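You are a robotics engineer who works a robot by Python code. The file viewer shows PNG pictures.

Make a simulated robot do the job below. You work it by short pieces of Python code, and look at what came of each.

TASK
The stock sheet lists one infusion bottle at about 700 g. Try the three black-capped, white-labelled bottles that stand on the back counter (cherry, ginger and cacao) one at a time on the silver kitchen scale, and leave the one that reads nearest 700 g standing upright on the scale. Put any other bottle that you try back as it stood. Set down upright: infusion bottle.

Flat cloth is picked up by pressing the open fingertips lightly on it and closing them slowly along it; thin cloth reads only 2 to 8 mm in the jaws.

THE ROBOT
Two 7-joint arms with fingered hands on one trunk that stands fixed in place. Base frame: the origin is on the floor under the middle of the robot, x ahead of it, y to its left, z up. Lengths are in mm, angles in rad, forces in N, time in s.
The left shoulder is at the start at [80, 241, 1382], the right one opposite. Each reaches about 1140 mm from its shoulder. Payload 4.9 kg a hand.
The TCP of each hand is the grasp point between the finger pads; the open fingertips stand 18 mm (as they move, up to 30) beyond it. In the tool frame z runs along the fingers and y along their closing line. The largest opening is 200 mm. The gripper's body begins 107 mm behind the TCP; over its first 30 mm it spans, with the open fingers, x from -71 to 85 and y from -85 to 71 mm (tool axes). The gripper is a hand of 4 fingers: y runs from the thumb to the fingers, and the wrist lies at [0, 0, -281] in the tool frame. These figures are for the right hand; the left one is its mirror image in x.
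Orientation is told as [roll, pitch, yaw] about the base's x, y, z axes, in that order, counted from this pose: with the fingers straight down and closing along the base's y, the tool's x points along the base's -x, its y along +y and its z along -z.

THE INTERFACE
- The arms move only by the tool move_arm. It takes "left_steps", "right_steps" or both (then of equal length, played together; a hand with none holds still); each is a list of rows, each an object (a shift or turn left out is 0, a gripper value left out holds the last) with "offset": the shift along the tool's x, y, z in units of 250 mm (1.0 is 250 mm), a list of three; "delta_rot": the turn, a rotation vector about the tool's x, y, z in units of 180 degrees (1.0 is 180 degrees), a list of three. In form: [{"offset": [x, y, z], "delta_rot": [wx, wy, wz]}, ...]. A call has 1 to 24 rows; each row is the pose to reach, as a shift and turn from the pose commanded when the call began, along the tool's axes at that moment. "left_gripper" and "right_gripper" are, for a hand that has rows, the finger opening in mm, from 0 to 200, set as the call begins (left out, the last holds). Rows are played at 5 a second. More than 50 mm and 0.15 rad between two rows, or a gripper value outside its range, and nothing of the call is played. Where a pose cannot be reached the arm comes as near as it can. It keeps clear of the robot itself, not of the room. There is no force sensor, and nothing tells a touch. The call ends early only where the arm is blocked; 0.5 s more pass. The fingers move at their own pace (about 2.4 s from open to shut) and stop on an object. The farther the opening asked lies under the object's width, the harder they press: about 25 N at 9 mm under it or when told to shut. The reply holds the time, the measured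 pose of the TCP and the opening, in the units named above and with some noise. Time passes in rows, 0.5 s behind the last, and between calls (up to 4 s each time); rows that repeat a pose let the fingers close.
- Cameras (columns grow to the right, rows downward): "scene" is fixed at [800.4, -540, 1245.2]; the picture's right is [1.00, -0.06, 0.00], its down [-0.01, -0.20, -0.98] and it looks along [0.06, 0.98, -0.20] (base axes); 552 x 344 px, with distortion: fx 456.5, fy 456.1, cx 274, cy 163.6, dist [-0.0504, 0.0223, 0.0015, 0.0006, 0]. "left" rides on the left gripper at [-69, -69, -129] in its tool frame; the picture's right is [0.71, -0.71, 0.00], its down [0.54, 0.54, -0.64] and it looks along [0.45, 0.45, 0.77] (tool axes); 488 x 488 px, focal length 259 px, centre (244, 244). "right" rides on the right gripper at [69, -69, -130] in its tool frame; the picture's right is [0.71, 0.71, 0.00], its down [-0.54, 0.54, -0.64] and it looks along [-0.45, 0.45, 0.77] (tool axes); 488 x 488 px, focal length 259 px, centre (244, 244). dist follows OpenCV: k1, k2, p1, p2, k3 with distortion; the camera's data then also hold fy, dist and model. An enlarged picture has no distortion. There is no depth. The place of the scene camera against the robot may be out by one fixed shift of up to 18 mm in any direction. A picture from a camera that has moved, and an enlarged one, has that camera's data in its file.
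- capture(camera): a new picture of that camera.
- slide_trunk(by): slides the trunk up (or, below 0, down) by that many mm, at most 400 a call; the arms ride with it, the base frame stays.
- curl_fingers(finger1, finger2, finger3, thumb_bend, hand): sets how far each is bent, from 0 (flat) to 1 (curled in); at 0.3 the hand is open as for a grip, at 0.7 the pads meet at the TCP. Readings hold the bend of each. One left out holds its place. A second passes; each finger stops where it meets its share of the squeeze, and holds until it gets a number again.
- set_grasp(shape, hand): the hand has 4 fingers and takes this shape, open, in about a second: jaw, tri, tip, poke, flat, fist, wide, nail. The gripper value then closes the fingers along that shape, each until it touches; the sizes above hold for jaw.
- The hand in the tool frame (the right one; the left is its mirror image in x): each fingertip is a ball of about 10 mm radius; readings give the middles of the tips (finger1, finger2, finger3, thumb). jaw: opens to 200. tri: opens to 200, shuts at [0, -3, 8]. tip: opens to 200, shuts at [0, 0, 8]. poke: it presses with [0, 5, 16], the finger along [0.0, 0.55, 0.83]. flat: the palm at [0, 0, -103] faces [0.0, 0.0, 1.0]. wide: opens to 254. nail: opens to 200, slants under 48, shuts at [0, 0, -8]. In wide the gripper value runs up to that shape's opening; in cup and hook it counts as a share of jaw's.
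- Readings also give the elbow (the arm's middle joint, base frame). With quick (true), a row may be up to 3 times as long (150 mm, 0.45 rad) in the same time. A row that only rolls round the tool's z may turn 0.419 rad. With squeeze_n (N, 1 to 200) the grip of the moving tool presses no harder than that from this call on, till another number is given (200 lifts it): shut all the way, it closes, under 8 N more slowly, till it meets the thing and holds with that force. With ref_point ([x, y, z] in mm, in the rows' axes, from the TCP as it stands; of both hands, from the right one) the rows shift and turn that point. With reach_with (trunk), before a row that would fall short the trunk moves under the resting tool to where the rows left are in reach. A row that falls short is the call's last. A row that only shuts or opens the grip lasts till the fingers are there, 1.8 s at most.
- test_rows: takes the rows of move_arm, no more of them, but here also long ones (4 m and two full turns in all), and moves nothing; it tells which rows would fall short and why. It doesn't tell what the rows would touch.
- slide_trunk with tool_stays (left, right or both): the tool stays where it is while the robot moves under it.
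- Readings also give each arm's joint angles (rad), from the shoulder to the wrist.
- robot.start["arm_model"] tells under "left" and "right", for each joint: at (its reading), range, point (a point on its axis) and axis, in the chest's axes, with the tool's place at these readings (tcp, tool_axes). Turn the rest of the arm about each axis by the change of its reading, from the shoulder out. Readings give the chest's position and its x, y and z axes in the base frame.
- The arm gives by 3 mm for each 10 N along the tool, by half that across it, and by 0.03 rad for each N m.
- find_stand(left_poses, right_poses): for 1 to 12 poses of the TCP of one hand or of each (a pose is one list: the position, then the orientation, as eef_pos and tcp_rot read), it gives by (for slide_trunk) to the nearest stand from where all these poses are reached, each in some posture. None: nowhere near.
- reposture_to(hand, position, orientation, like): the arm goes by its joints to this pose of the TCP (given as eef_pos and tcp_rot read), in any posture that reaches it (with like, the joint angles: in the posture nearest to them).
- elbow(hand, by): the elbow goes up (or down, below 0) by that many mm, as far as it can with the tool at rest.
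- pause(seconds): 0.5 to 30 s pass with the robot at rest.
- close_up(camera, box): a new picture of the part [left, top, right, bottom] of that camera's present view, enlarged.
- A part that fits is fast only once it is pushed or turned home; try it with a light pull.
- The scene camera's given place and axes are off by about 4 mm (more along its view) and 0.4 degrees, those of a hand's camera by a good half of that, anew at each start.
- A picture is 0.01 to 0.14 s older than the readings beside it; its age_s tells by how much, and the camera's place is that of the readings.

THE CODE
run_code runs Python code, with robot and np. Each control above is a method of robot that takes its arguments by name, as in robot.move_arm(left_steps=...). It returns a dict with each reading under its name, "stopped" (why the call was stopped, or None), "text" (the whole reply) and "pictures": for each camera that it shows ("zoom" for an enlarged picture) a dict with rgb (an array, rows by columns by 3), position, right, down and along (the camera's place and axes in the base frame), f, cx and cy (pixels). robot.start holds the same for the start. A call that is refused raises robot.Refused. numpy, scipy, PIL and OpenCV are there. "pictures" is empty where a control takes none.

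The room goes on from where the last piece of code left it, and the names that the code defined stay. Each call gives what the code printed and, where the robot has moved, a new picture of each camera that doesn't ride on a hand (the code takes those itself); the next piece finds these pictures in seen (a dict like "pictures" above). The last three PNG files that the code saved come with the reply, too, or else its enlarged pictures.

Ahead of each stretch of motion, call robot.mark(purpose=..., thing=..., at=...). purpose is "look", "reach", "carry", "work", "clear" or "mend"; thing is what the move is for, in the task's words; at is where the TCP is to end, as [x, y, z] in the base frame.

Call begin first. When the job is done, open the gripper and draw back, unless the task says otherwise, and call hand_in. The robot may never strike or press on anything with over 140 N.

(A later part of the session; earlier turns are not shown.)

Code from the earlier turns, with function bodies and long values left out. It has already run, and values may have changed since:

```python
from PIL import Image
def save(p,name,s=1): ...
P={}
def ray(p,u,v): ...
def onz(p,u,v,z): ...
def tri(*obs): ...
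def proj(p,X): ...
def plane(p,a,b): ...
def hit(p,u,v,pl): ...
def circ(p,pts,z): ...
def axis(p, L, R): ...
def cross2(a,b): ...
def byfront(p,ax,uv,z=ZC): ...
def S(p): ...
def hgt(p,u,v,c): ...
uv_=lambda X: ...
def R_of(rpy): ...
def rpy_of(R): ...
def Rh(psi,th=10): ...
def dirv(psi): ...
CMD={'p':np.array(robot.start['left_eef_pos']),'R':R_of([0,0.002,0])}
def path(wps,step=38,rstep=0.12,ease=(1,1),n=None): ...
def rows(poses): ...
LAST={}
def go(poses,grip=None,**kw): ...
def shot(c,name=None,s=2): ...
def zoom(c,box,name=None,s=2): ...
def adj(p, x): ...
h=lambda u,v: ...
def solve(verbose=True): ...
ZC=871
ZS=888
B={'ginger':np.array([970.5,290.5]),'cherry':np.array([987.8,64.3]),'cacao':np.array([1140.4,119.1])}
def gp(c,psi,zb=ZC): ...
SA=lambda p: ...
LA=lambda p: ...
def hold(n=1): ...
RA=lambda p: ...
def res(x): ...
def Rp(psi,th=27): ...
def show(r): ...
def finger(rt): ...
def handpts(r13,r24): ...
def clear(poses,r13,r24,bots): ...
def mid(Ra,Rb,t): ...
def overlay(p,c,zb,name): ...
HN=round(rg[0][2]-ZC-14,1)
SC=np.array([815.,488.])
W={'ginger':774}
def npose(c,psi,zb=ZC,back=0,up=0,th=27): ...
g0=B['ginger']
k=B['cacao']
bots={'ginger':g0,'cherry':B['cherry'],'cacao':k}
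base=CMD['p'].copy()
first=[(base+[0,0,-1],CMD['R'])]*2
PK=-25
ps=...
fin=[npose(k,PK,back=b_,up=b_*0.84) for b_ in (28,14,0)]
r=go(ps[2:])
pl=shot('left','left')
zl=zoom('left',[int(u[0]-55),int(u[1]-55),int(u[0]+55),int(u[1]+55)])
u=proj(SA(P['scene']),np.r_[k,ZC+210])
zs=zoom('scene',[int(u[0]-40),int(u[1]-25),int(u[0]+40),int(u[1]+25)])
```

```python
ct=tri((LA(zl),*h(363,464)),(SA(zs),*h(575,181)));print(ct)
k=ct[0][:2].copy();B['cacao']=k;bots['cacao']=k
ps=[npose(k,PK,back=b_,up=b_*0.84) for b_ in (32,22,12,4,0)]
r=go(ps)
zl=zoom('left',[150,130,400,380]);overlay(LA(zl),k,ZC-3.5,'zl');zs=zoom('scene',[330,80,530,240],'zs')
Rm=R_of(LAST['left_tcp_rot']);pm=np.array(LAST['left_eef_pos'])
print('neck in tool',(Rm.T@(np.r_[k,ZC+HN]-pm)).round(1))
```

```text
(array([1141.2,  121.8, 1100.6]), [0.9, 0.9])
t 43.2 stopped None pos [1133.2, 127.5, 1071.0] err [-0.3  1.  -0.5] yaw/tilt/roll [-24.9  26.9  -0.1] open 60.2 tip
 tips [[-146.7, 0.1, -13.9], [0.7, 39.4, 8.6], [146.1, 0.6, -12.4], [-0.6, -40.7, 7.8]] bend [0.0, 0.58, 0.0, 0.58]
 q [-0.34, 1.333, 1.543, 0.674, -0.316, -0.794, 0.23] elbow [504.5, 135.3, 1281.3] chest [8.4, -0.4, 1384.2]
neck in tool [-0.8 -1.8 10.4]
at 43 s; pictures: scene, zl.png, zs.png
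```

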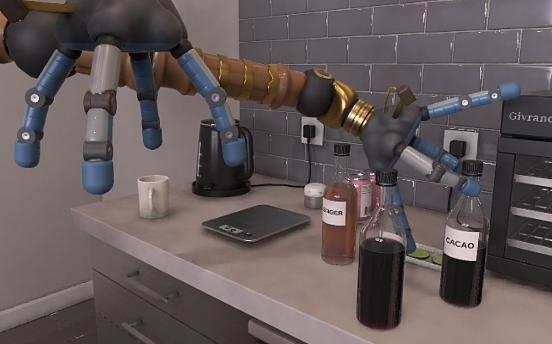

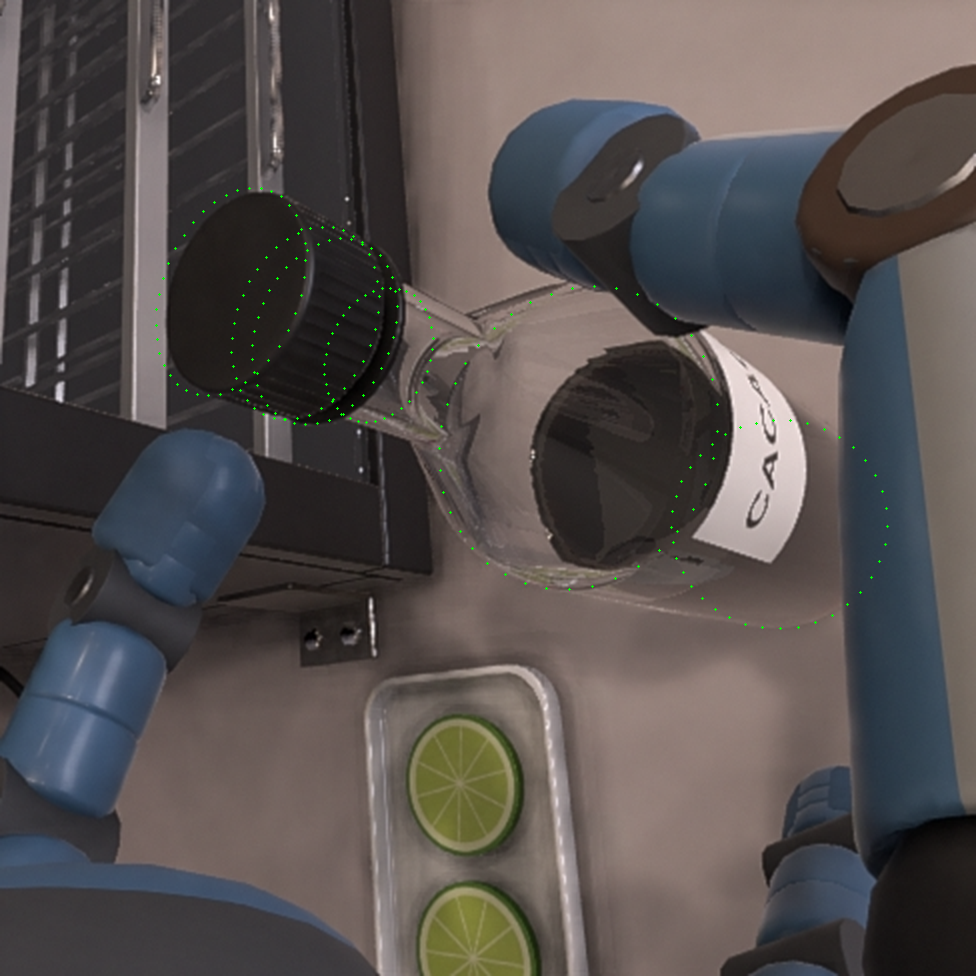

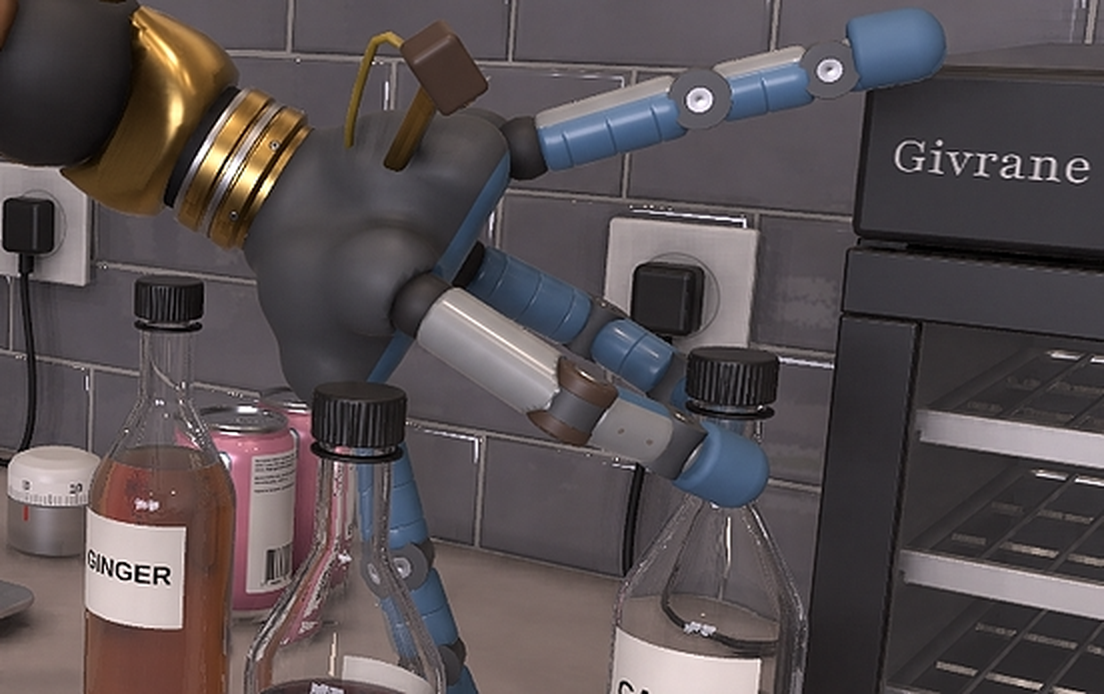

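```python
k1=k+1.2*dirv(PK)[:2]
r=go([npose(k1,PK)]*6,grip=0)
zl0=zoom('left',[150,130,400,380]);overlay(LA(zl0),k,ZC-3.5,'zl0')
assert 14<r['left_opening']<26
robot.mark(purpose='carry',thing='cacao infusion bottle',at=npose(SC,8,ZS)[0].round(0).tolist())
r=go([npose(k1,PK,up=u) for u in (3,9,17,24)])
zl=zoom('left',[150,130,400,380]);overlay(LA(zl),k,ZC-3.5+24,'zl');zs=zoom('scene',[380,120,540,320]);overlay(SA(zs),k,ZC-3.5+24,'zs')
```

```text
t 44.9 stopped None pos [1135.9, 125.4, 1072.4] err [ 1.3 -0.6  0.9] yaw/tilt/roll [-24.9  26.9  -0.1] open 21.4 tip
 tips [[-146.7, 0.1, -13.9], [0.2, 16.9, 7.9], [146.1, 0.6, -12.4], [0.5, -24.3, 7.9]] bend [0.0, 0.67, 0.0, 0.64]
 q [-0.333, 1.335, 1.541, 0.66, -0.319, -0.787, 0.236] elbow [506.5, 138.1, 1280.0] chest [8.3, -0.6, 1384.2]
t 46.2 stopped None pos [1133.8, 127.3, 1095.8] err [-0.8  1.3  0.3] yaw/tilt/roll [-25.1  27.   -0.1] open 20.5 tip
 tips [[-121.0, -0.8, 4.1], [1.4, 13.4, 7.0], [121.0, 0.5, 4.1], [-0.2, -22.0, 8.5]] bend [0.22, 0.69, 0.23, 0.64]
 q [-0.36, 1.356, 1.524, 0.716, -0.339, -0.827, 0.264] elbow [504.4, 128.1, 1293.1] chest [8.9, -1.6, 1382.7]
at 46 s; pictures: scene, zl0.png, zl.png, zs.png
```

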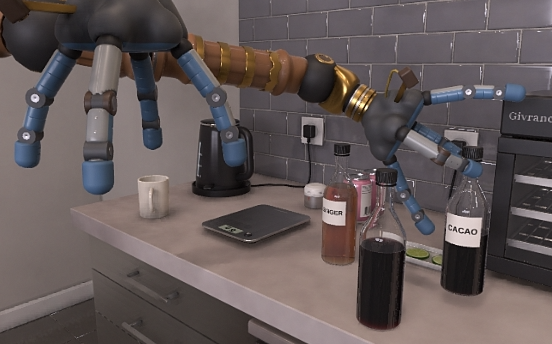

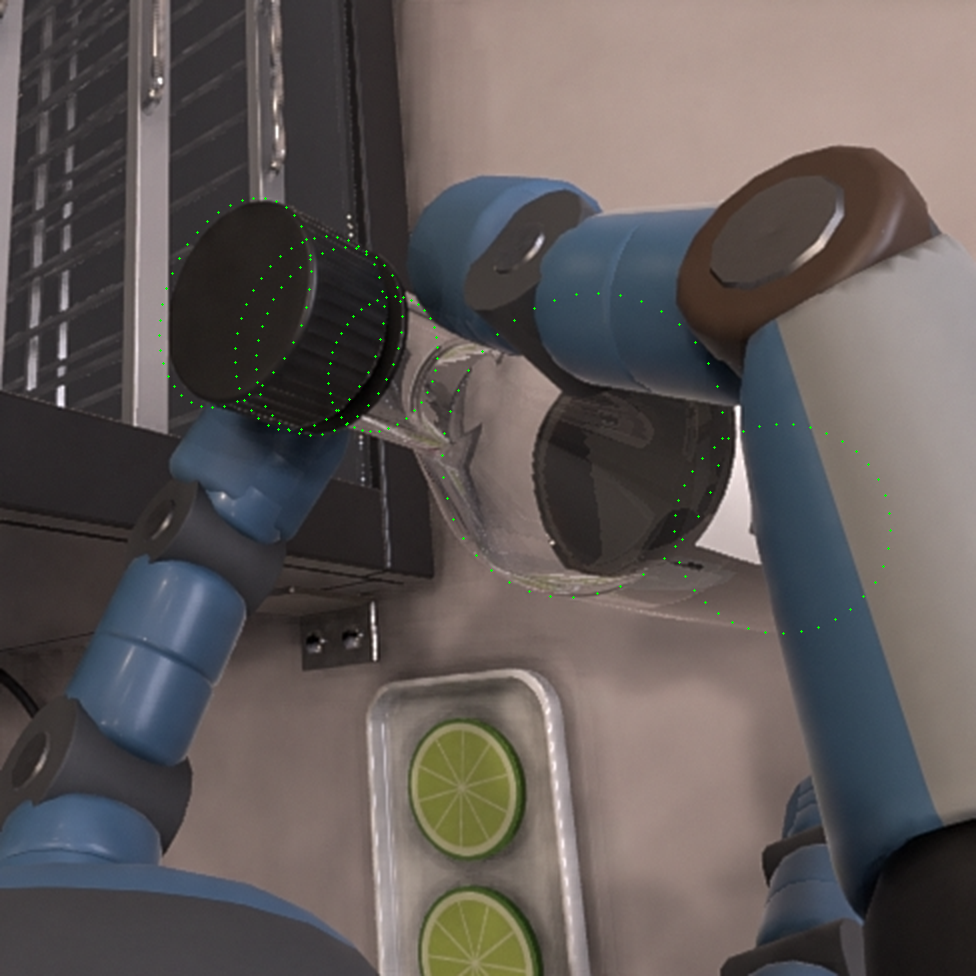

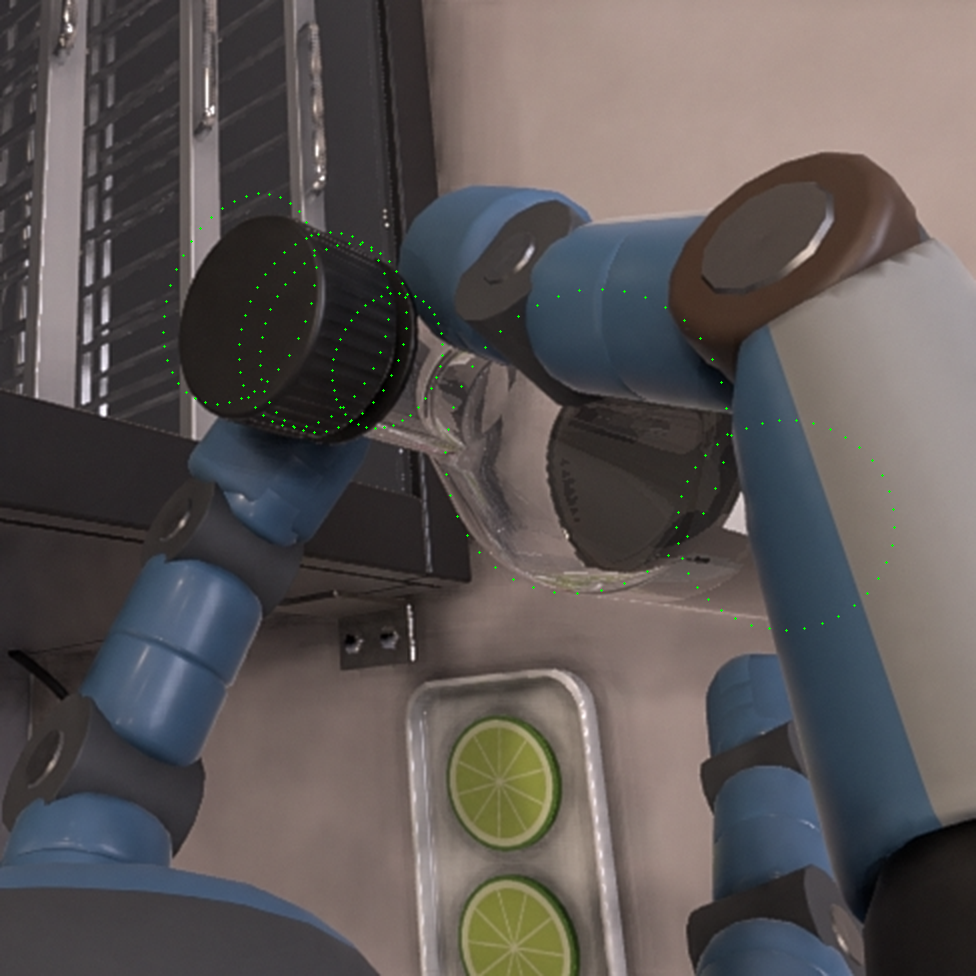

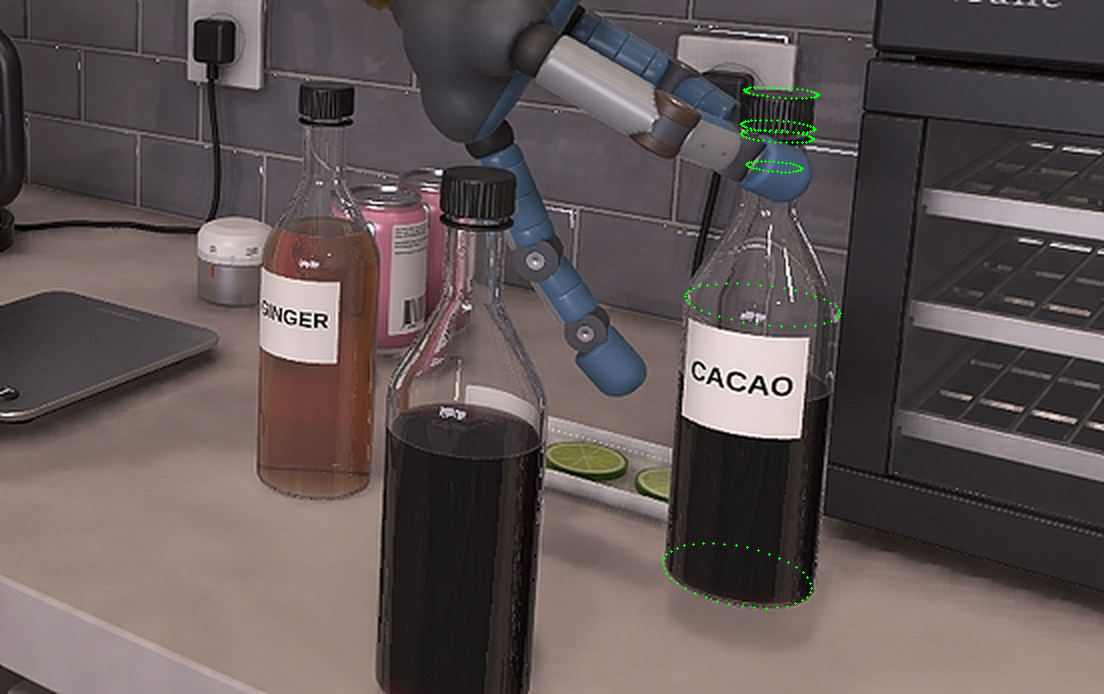

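```python
ZS=889.5;PS=8
A_=lambda x,y:np.array([x,y],float)
way=[npose(k+A_(-55,22),PK,up=58),npose(A_(980,177),-22,up=70),npose(A_(878,222),-12,up=68),npose(A_(838,345),-1,up=62)]
ps=path(way+[npose(SC+[1,-18],PS,ZS,up=27),npose(SC,PS,ZS,up=10)],step=35,rstep=0.1)
ps+=[npose(SC,PS,ZS,up=5),npose(SC,PS,ZS,up=2),npose(SC,PS,ZS,up=0.5)]
def bclear(ps,oth):
    for n,c_ in oth.items(): print('  bottle-',n,[int(np.linalg.norm((p+8*R[:,2])[:2]-c_)-66) for p,R in ps])
oth={n:bots[n] for n in('ginger','cherry')}
print(len(ps));clear(ps,120,21,oth);bclear(ps,oth)
print(robot.test_rows(left_steps=rows(ps))['text'])
```

```text
23
  ginger [67, 61, 57, 61, 56, 46, 44, 51, 65, 76, 84, 95, 104, 115, 133, 154, 175, 189, 195, 198, 198, 198, 197]
  cherry [43, 43, 41, 45, 50, 63, 80, 101, 127, 157, 188, 217, 245, 273, 301, 327, 353, 371, 377, 379, 377, 377, 376]
  counter [106, 119, 132, 138, 142, 145, 145, 144, 144, 143, 141, 140, 138, 136, 134, 130, 125, 118, 108, 103, 98, 95, 94]
  bottle- ginger [164, 146, 120, 94, 71, 52, 40, 37, 43, 49, 50, 55, 66, 84, 107, 132, 158, 176, 184, 187, 187, 187, 187]
  bottle- cherry [91, 79, 61, 47, 40, 43, 57, 77, 102, 133, 166, 198, 230, 263, 295, 327, 359, 380, 389, 392, 392, 392, 392]
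every row is in reach
left fingertips at the last pose, as now bent (base frame): [[864.0, 496.0, 1196.0], [810.0, 502.0, 1085.0], [756.0, 481.0, 982.0], [816.0, 467.0, 1087.0]]
at 46 s; pictures: scene
```

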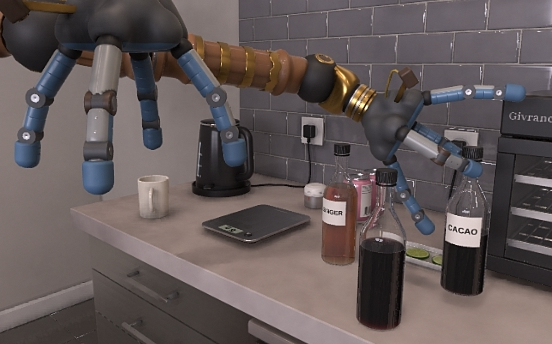

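```python
r=go(ps)
zl=zoom('left',[150,130,400,380]);overlay(LA(zl),SC,ZS-3.5,'zl');zs=zoom('scene',[190,110,340,260]);overlay(SA(zs),SC,ZS-3.5,'zs')
```

```text
t 51.3 stopped None pos [805.7, 488.4, 1090.4] err [-0.3  0.6 -0.1] yaw/tilt/roll [ 8.1 26.9  0.3] open 21.0 tip
 tips [[-115.9, 0.6, 6.3], [-1.2, 14.6, 6.9], [115.3, -0.4, 6.7], [-0.3, -22.9, 7.3]] bend [0.26, 0.69, 0.26, 0.64]
 q [-0.564, 1.285, 1.735, 1.988, -0.143, -1.325, 0.089] elbow [462.4, 47.0, 1245.9] chest [8.1, 0.4, 1379.4]
at 51 s; pictures: scene, zl.png, zs.png
```

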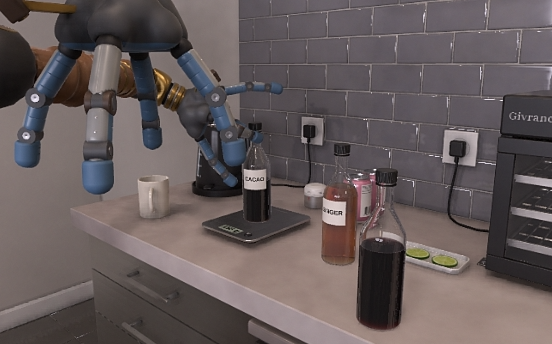

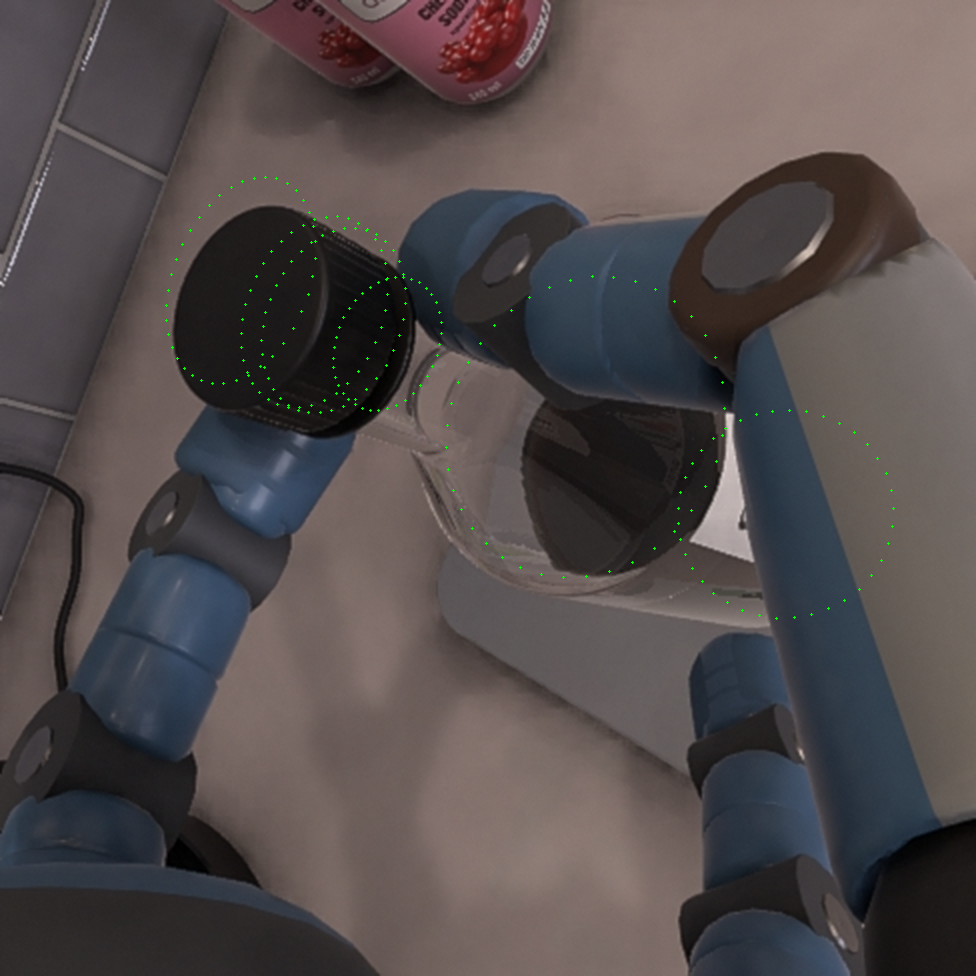

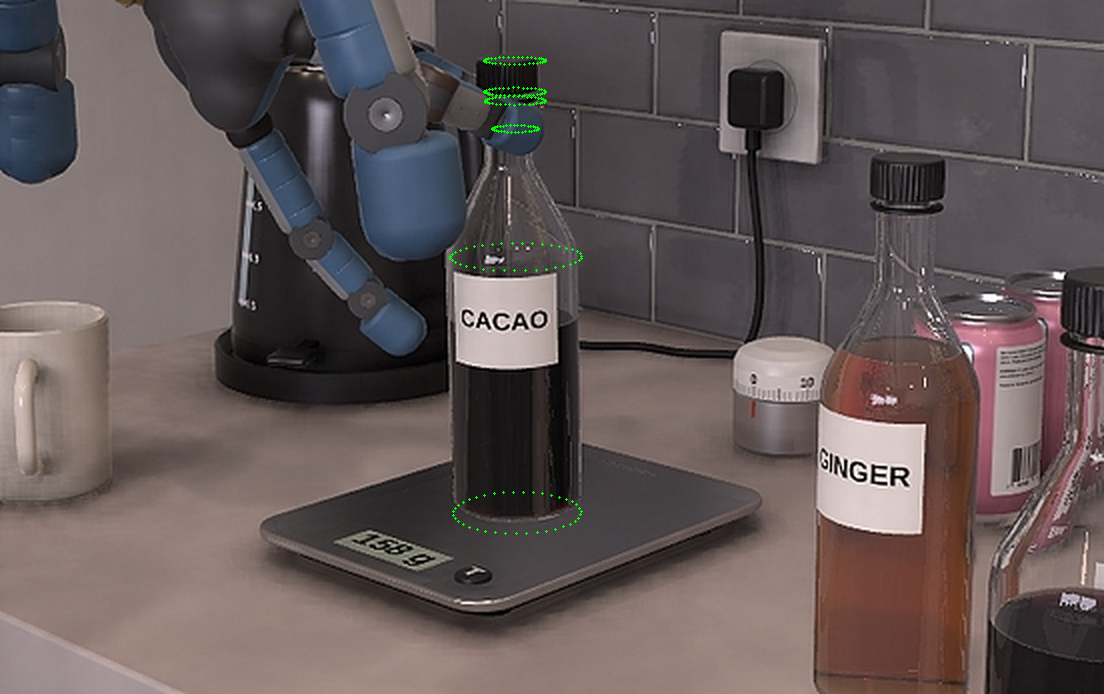

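```python
robot.mark(purpose='clear',thing='cacao infusion bottle',at=CMD['p'].round(0).tolist())
r=go(hold(1),grip=62)
d1=zoom('scene',[205,212,265,248])
r=robot.pause(seconds=1.2);show(r)
d2=zoom('scene',[205,212,265,248])
Image.fromarray(np.concatenate([d1['rgb'],d2['rgb']],1)).save('d.png')
zl=zoom('left',[150,130,400,380]);overlay(LA(zl),SC,ZS-3.5,'zl');zs=zoom('scene',[225,110,285,160],'zs')
```

```text
t 53.9 stopped None pos [806.6, 488.6, 1089.7] err [ 0.6  0.8 -0.8] yaw/tilt/roll [ 8.2 26.9  0.3] open 64.2 tip
 tips [[-142.3, 0.0, -9.2], [-0.3, 40.7, 8.1], [146.2, 0.3, -13.1], [0.4, -41.0, 8.0]] bend [0.0, 0.58, 0.0, 0.57]
 q [-0.562, 1.283, 1.735, 1.981, -0.143, -1.319, 0.089] elbow [464.4, 50.8, 1247.6] chest [7.7, -0.0, 1379.4]
t 55.1 stopped None pos [806.6, 488.5, 1089.8] err [ 0.6  0.7 -0.7] yaw/tilt/roll [ 8.2 26.9  0.3] open 64.2 tip
 tips [[-139.0, 0.7, -7.2], [-0.3, 40.7, 8.1], [146.2, 0.3, -13.1], [0.4, -41.0, 8.0]] bend [0.0, 0.58, 0.0, 0.57]
 q [-0.562, 1.283, 1.735, 1.983, -0.143, -1.319, 0.089] elbow [464.4, 50.8, 1247.6] chest [7.7, -0.0, 1379.4]
at 55 s; pictures: scene, d.png, zl.png, zs.png
```

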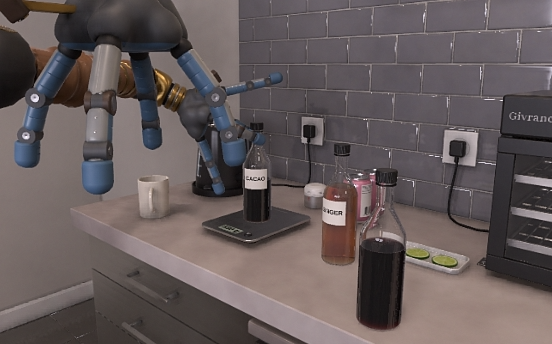

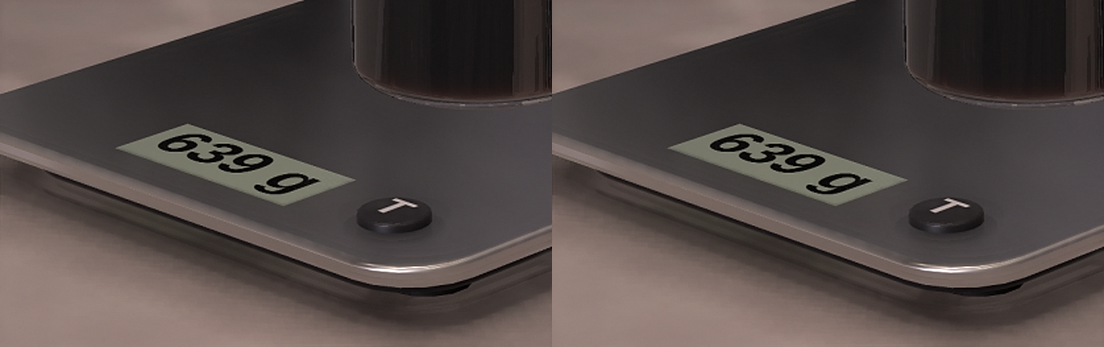

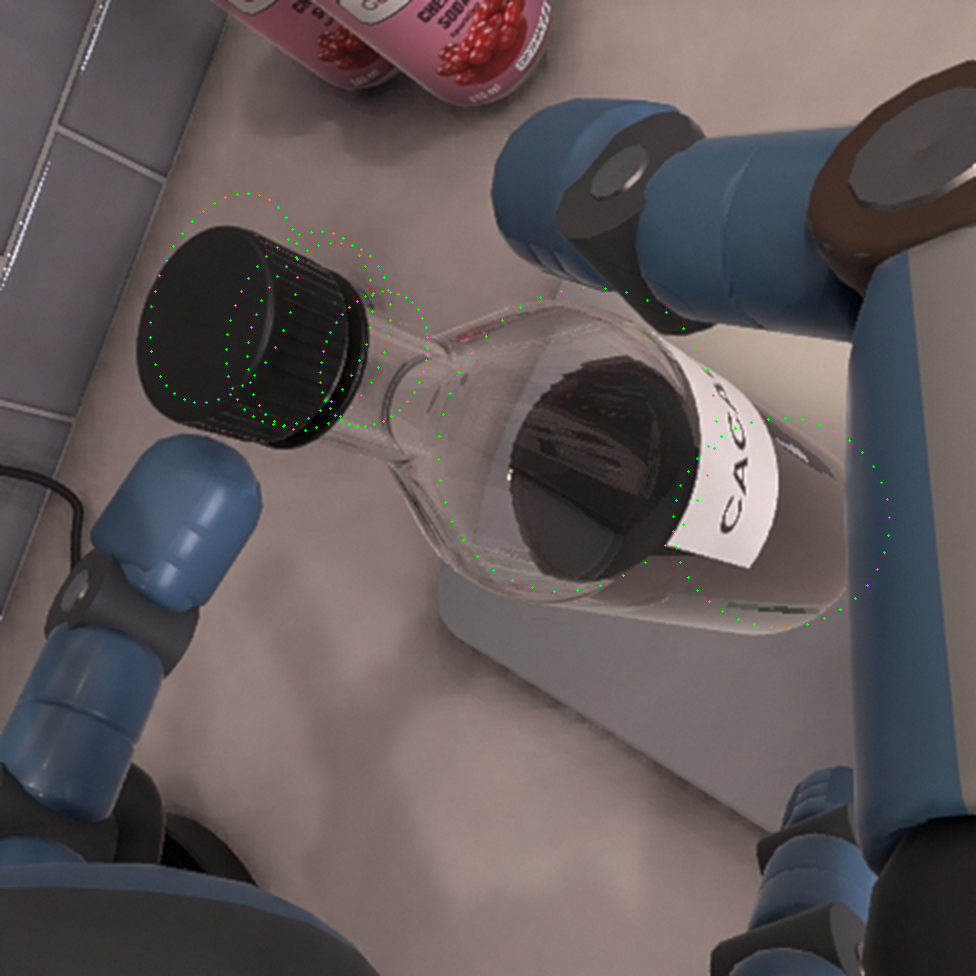

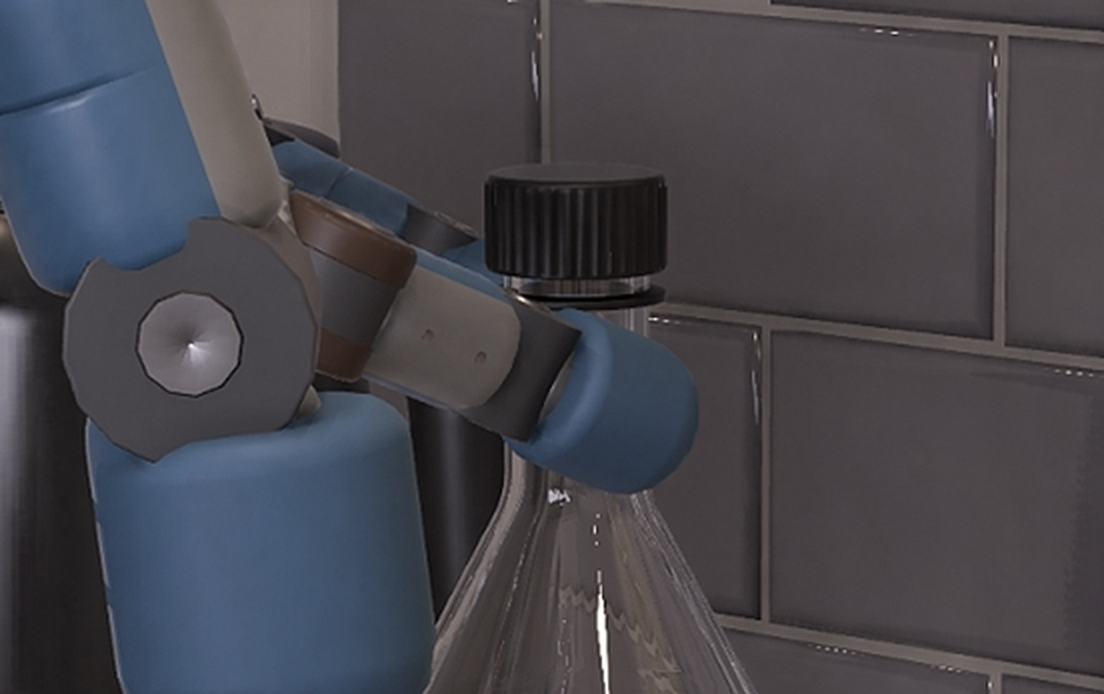

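```python
W['cacao']=639
ct=tri((LA(zl),*h(205,323)),(SA(zs),*h(576,172)));print(ct)
c=ct[0][:2].copy()
for uv,hh in [((666,545),128),((750,568),81)]:
    X=onz(LA(zl),*h(*uv),ZS+hh);e=X[:2]-c;print(X.round(1),np.linalg.norm(e).round(1),np.degrees(np.arctan2(e[1],e[0])).round(1))
print('orig label left edge',np.degrees(np.arctan2(122.4-119.1,1107.6-1140.4)))
g=npose(c,PS,ZS,up=-0.5);print((g[0]-CMD['p']).round(1))
robot.mark(purpose='reach',thing='cacao infusion bottle',at=g[0].round(0).tolist())
r=go([g]*2)
r=go([g]*5,grip=0)
zl0=zoom('left',[150,130,400,380]);overlay(LA(zl0),c,ZS-3.5,'zl0')
assert 14<r['left_opening']<26
robot.mark(purpose='carry',thing='cacao infusion bottle',at=npose(k,PK)[0].round(0).tolist())
r=go([npose(c,PS,ZS,up=u) for u in (3,9,17,24)])
zl=zoom('left',[150,130,400,380]);overlay(LA(zl),c,ZS-3.5+24,'zl');zs=zoom('scene',[190,100,340,260]);overlay(SA(zs),c,ZS-3.5+24,'zs')
```

```text
(array([ 814.1,  492.3, 1119.9]), [1.1, 1.1])
[ 785.5  476.2 1017.5] 32.8 -150.7
[785.5 476.  970.5] 32.9 -150.4
orig label left edge 174.25481840940472
[-0.9  4.3 -1. ]
t 55.7 stopped None pos [804.8, 492.2, 1089.1] err [-0.3  0.1 -0.4] yaw/tilt/roll [ 8.2 26.9  0.3] open 64.2 tip
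 tips [[-144.5, 1.0, -13.5], [-0.3, 40.7, 8.1], [146.2, 0.3, -13.1], [0.4, -41.0, 8.0]] bend [0.0, 0.58, 0.0, 0.57]
 q [-0.553, 1.279, 1.735, 1.979, -0.14, -1.325, 0.087] elbow [462.9, 50.9, 1246.0] chest [7.7, 0.3, 1379.4]
t 59.2 stopped None pos [805.0, 491.9, 1088.9] err [-0.1 -0.2 -0.6] yaw/tilt/roll [ 8.2 26.9  0.3] open 21.3 tip
 tips [[-117.3, -0.5, 6.0], [0.0, 17.4, 7.7], [118.3, -0.3, 4.5], [0.1, -18.9, 6.2]] bend [0.25, 0.67, 0.24, 0.65]
 q [-0.553, 1.279, 1.735, 1.979, -0.14, -1.325, 0.087] elbow [462.9, 50.9, 1246.0] chest [7.9, 0.1, 1379.4]
t 60.4 stopped None pos [805.4, 492.6, 1113.6] err [ 0.3  0.5 -0.4] yaw/tilt/roll [ 8.3 27.1  0.3] open 21.3 tip
 tips [[-114.9, 0.3, 5.6], [1.2, 17.9, 6.4], [116.1, -0.4, 6.6], [0.1, -18.9, 6.2]] bend [0.26, 0.67, 0.26, 0.65]
 q [-0.553, 1.304, 1.696, 2.002, -0.185, -1.347, 0.108] elbow [469.2, 49.9, 1255.0] chest [8.4, 0.5, 1379.3]
at 60 s; pictures: scene, zl0.png, zl.png, zs.png
```

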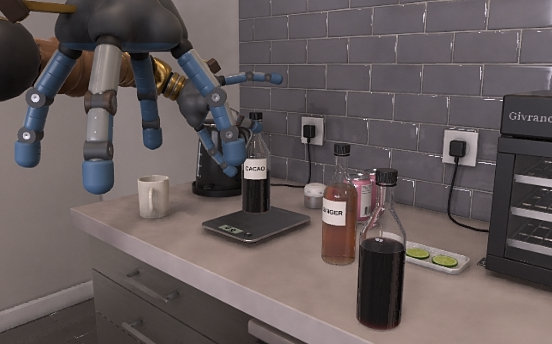

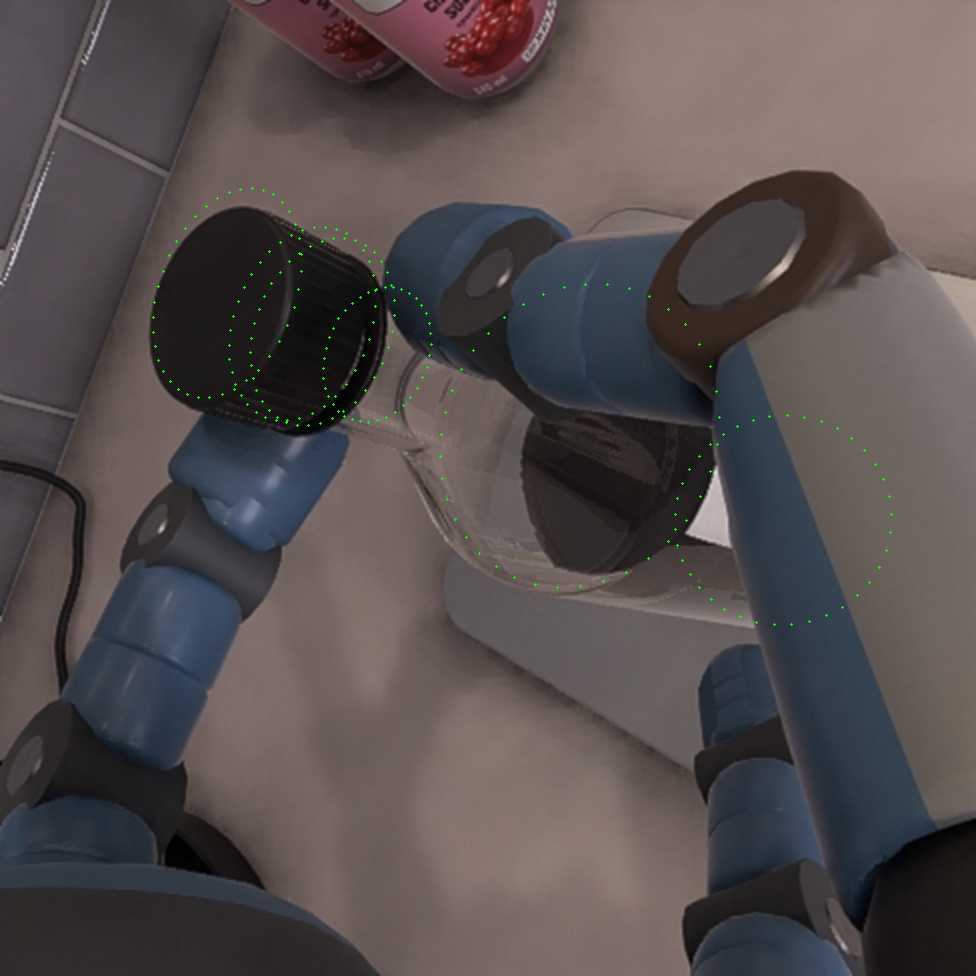

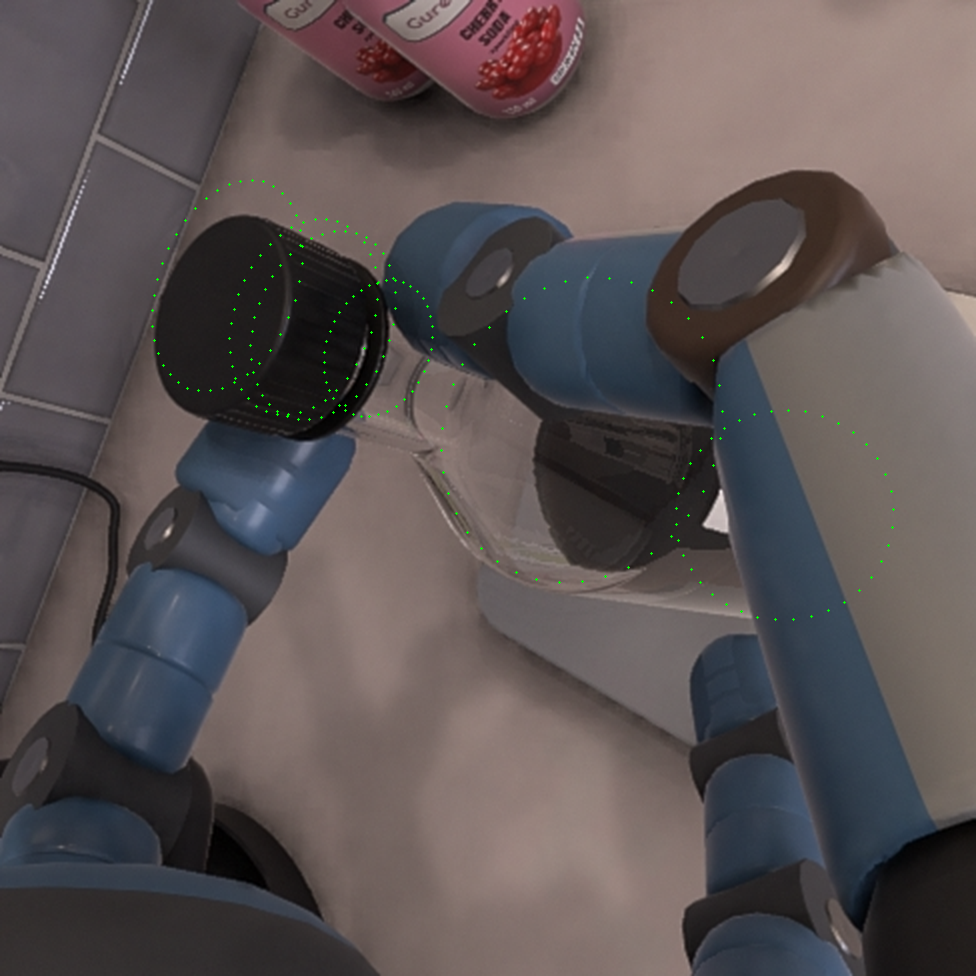

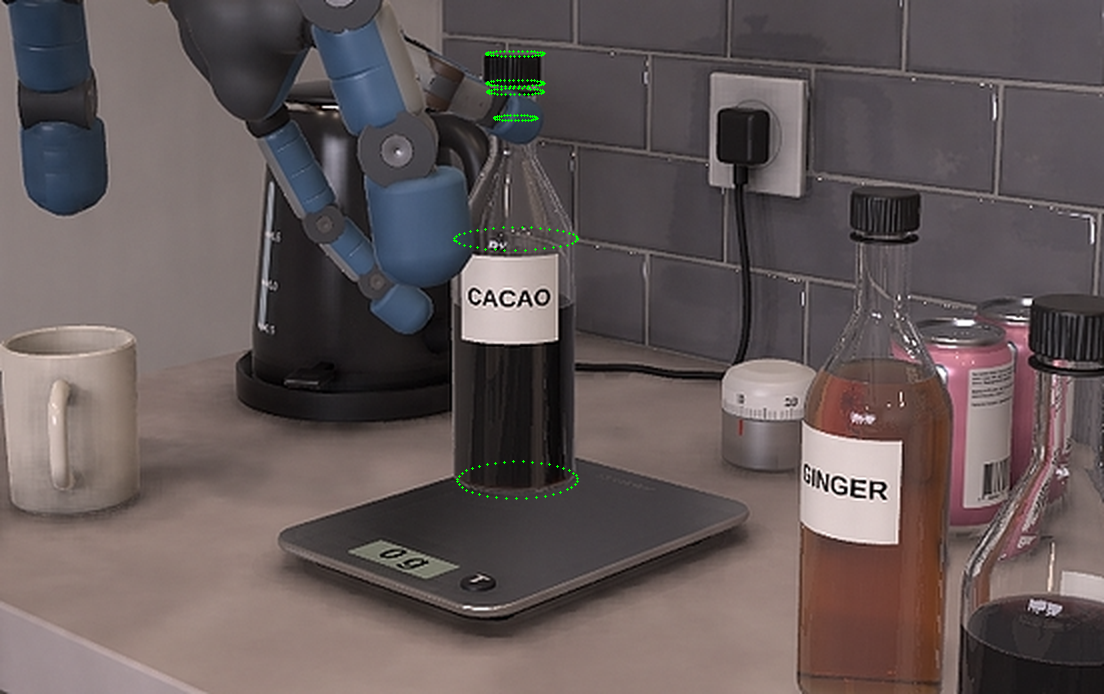

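```python
k1=k+2*dirv(PK)[:2]
way=[npose(A_(838,345),-1,up=62),npose(A_(878,222),-12,up=68),npose(A_(980,178),-22,up=70),npose(k+A_(-55,22),PK,up=56),npose(k1+A_(-12,5),PK,up=28),npose(k1,PK,up=9)]
ps=path(way,step=34,rstep=0.1)+[npose(k1,PK,up=4.5),npose(k1,PK,up=1),npose(k1,PK,up=-0.7)]
print(len(ps));clear(ps,120,21,oth);bclear(ps,oth)
t=robot.test_rows(left_steps=rows(ps))['text'];print(t)
assert len(ps)<=24 and t.startswith('every')
r=go(ps)
zl=zoom('left',[150,130,400,380]);overlay(LA(zl),k,ZC-3.5,'zl');zs=zoom('scene',[425,150,505,315]);overlay(SA(zs),k,ZC-3.5,'zs')
```

```text
23
  ginger [194, 179, 156, 135, 117, 105, 97, 85, 77, 66, 51, 44, 46, 55, 60, 56, 61, 64, 63, 62, 59, 56, 55]
  cherry [377, 358, 331, 305, 277, 248, 220, 191, 160, 129, 103, 82, 64, 51, 44, 40, 41, 40, 37, 36, 34, 33, 32]
  counter [119, 123, 128, 132, 136, 138, 140, 141, 143, 144, 144, 145, 145, 142, 137, 130, 116, 101, 89, 84, 79, 76, 74]
  bottle- ginger [181, 162, 135, 110, 87, 68, 56, 50, 49, 43, 37, 39, 51, 70, 94, 120, 147, 163, 171, 173, 173, 173, 173]
  bottle- cherry [386, 363, 331, 299, 266, 234, 201, 169, 136, 104, 78, 58, 44, 40, 47, 61, 78, 90, 96, 98, 98, 98, 98]
every row is in reach
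left fingertips at the last pose, as now bent (base frame): [[1188.0, 101.0, 1171.0], [1149.0, 140.0, 1067.0], [1093.0, 146.0, 965.0], [1133.0, 106.0, 1068.0]]
t 65.4 stopped None pos [1137.4, 126.5, 1072.4] err [2.  0.9 1.6] yaw/tilt/roll [-24.9  26.9   0.1] open 21.3 tip
 tips [[-114.9, 0.3, 5.6], [-1.0, 17.9, 6.7], [116.1, -0.4, 6.6], [-0.3, -17.8, 7.6]] bend [0.26, 0.67, 0.26, 0.65]
 q [-0.332, 1.337, 1.536, 0.654, -0.323, -0.782, 0.239] elbow [505.8, 136.0, 1280.6] chest [8.8, -0.7, 1381.6]
at 65 s; pictures: scene, zl.png, zs.png
```

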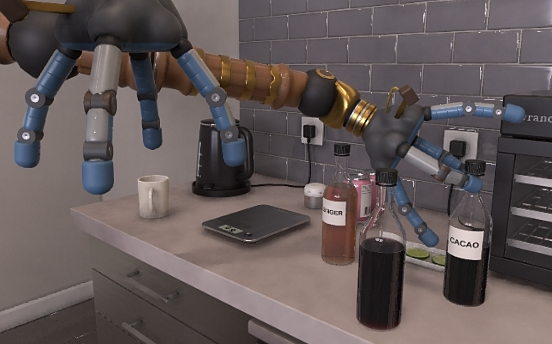

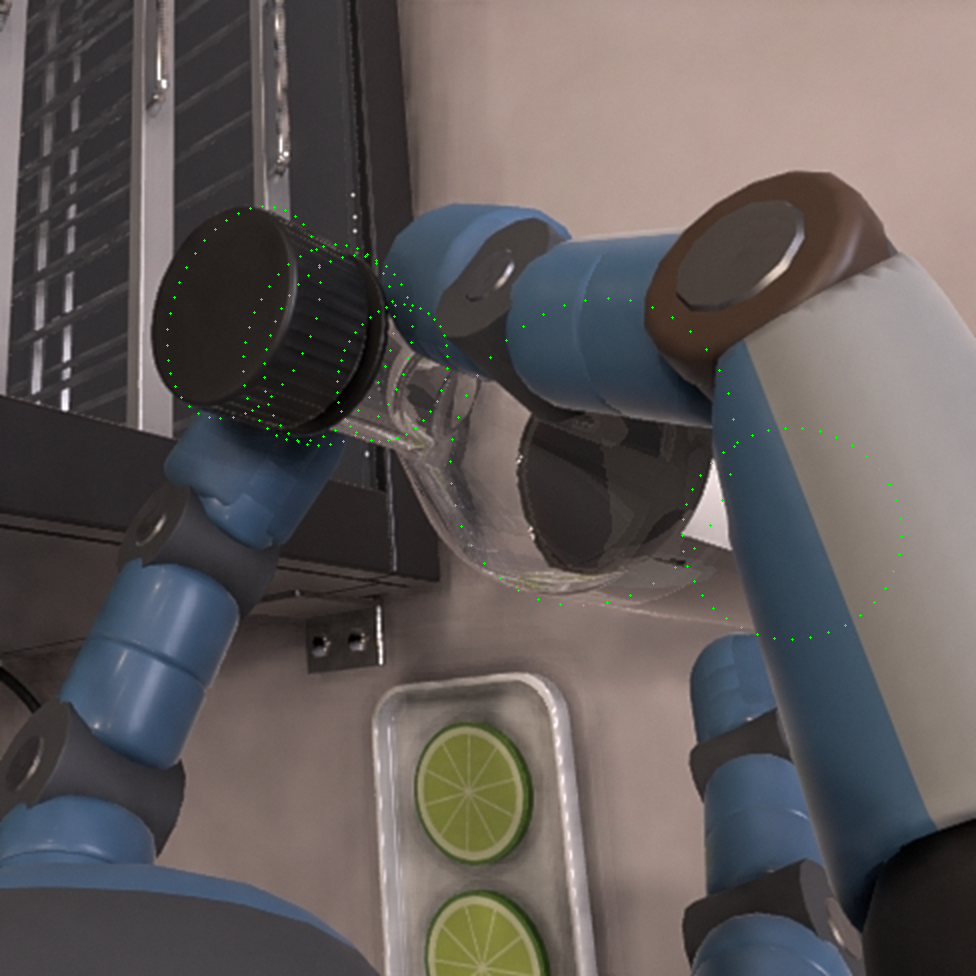

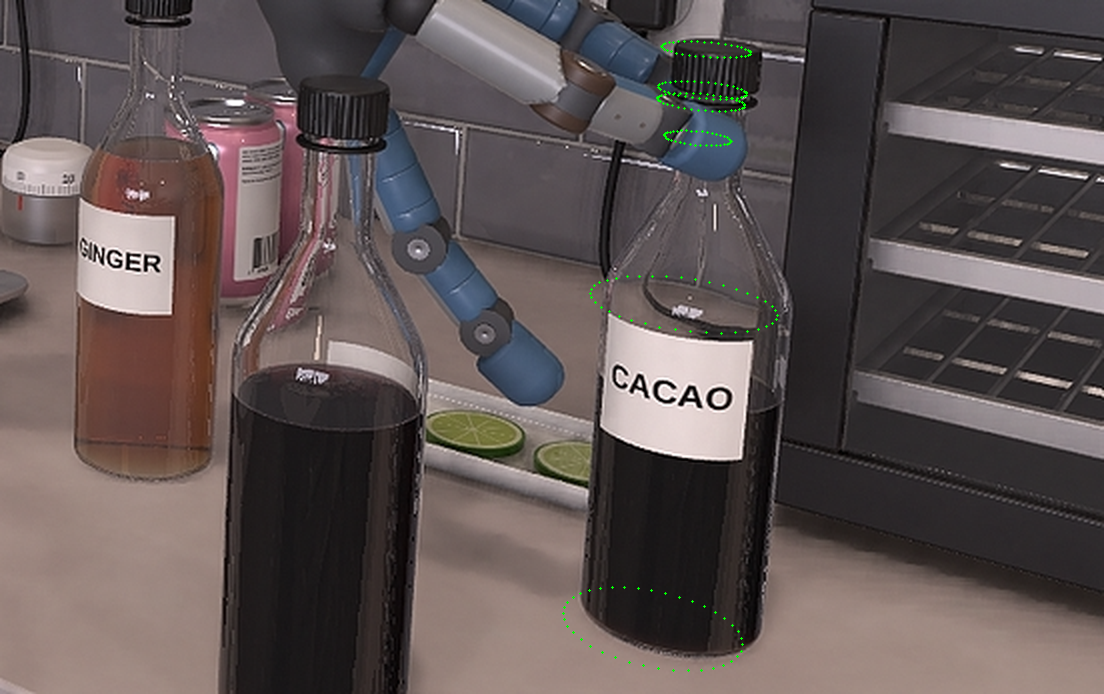

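```python
k2=k+A_(5,0);bots['cacao']=k2
ch=B['cherry']+A_(0.5,1.5);bots['cherry']=ch;PC=-42
way=[npose(k2,PK,back=38,up=34),npose(k2,PK,back=85,up=68),npose(A_(995,175),-30,up=82),npose(A_(952,140),-38,up=70),npose(ch,PC,back=40,up=34)]
ps=path(way,step=30,rstep=0.1)
print(len(ps));clear(ps,146,42,bots)
fin=[npose(ch,PC,back=b_,up=b_*0.84) for b_ in (28,14,0)]
clear(fin,146,42,bots)
print(robot.test_rows(left_steps=rows(ps+fin[-1:]))['text'])
```

```text
13
  ginger [57, 54, 50, 51, 44, 36, 38, 53, 57, 64, 71, 75, 76]
  cherry [30, 30, 30, 40, 46, 51, 58, 60, 58, 44, 36, 32, 31]
  cacao [18, 22, 35, 57, 83, 108, 132, 147, 152, 142, 135, 131, 129]
  counter [64, 78, 98, 117, 128, 135, 139, 137, 130, 115, 102, 94, 91]
  ginger [77, 77, 78]
  cherry [24, 18, 18]
  cacao [120, 110, 97]
  counter [80, 69, 57]
every row is in reach
left fingertips at the last pose, as now bent (base frame): [[1025.0, 34.0, 1172.0], [1000.0, 81.0, 1070.0], [948.0, 104.0, 966.0], [975.0, 55.0, 1069.0]]
at 65 s; pictures: scene
```

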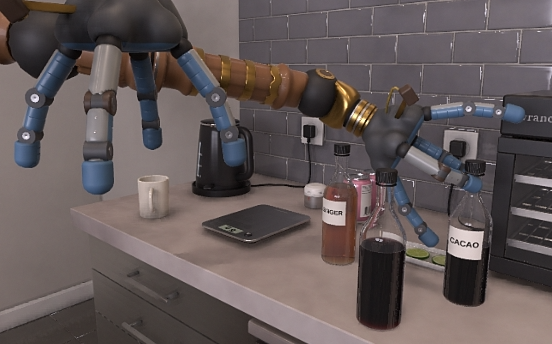

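```python
robot.mark(purpose='clear',thing='cacao infusion bottle',at=way[0][0].round(0).tolist())
r=go(hold(1),grip=62)
assert r['left_opening']>50
robot.mark(purpose='reach',thing='cherry infusion bottle',at=npose(ch,PC)[0].round(0).tolist())
r=go(ps)
pl=shot('left','left')
u=proj(LA(pl),np.r_[ch,ZC+215]);zl=zoom('left',[int(u[0]-55),int(u[1]-55),int(u[0]+55),int(u[1]+55)]);overlay(LA(zl),ch,ZC-3.5,'zl')
u=proj(SA(P['scene']),np.r_[ch,ZC+210]);zs=zoom('scene',[int(u[0]-40),int(u[1]-25),int(u[0]+40),int(u[1]+25)]);overlay(SA(zs),ch,ZC-3.5,'zs')
```

```text
t 67.8 stopped None pos [1137.1, 126.0, 1072.0] err [1.7 0.4 1.2] yaw/tilt/roll [-24.9  26.9   0.2] open 62.0 tip
 tips [[-146.0, -0.1, -13.3], [-0.1, 39.7, 7.9], [146.2, -0.1, -13.5], [0.1, -39.5, 8.5]] bend [0.0, 0.58, 0.0, 0.58]
 q [-0.335, 1.335, 1.536, 0.66, -0.319, -0.785, 0.236] elbow [507.4, 136.7, 1278.5] chest [8.2, -1.0, 1380.9]
t 71.7 stopped None pos [952.9, 99.0, 1106.5] err [ 0.3 -0.3  1. ] yaw/tilt/roll [-41.6  26.7   0.3] open 62.0 tip
 tips [[-146.0, -0.1, -13.3], [-0.1, 39.7, 7.9], [146.2, -0.1, -13.5], [0.1, -39.5, 8.5]] bend [0.0, 0.58, 0.0, 0.58]
 q [-0.682, 1.333, 1.613, 1.47, -0.229, -1.501, -0.045] elbow [442.9, -3.0, 1274.5] chest [8.7, -1.0, 1380.3]
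at 72 s; pictures: scene, left.png, zl.png, zs.png
```

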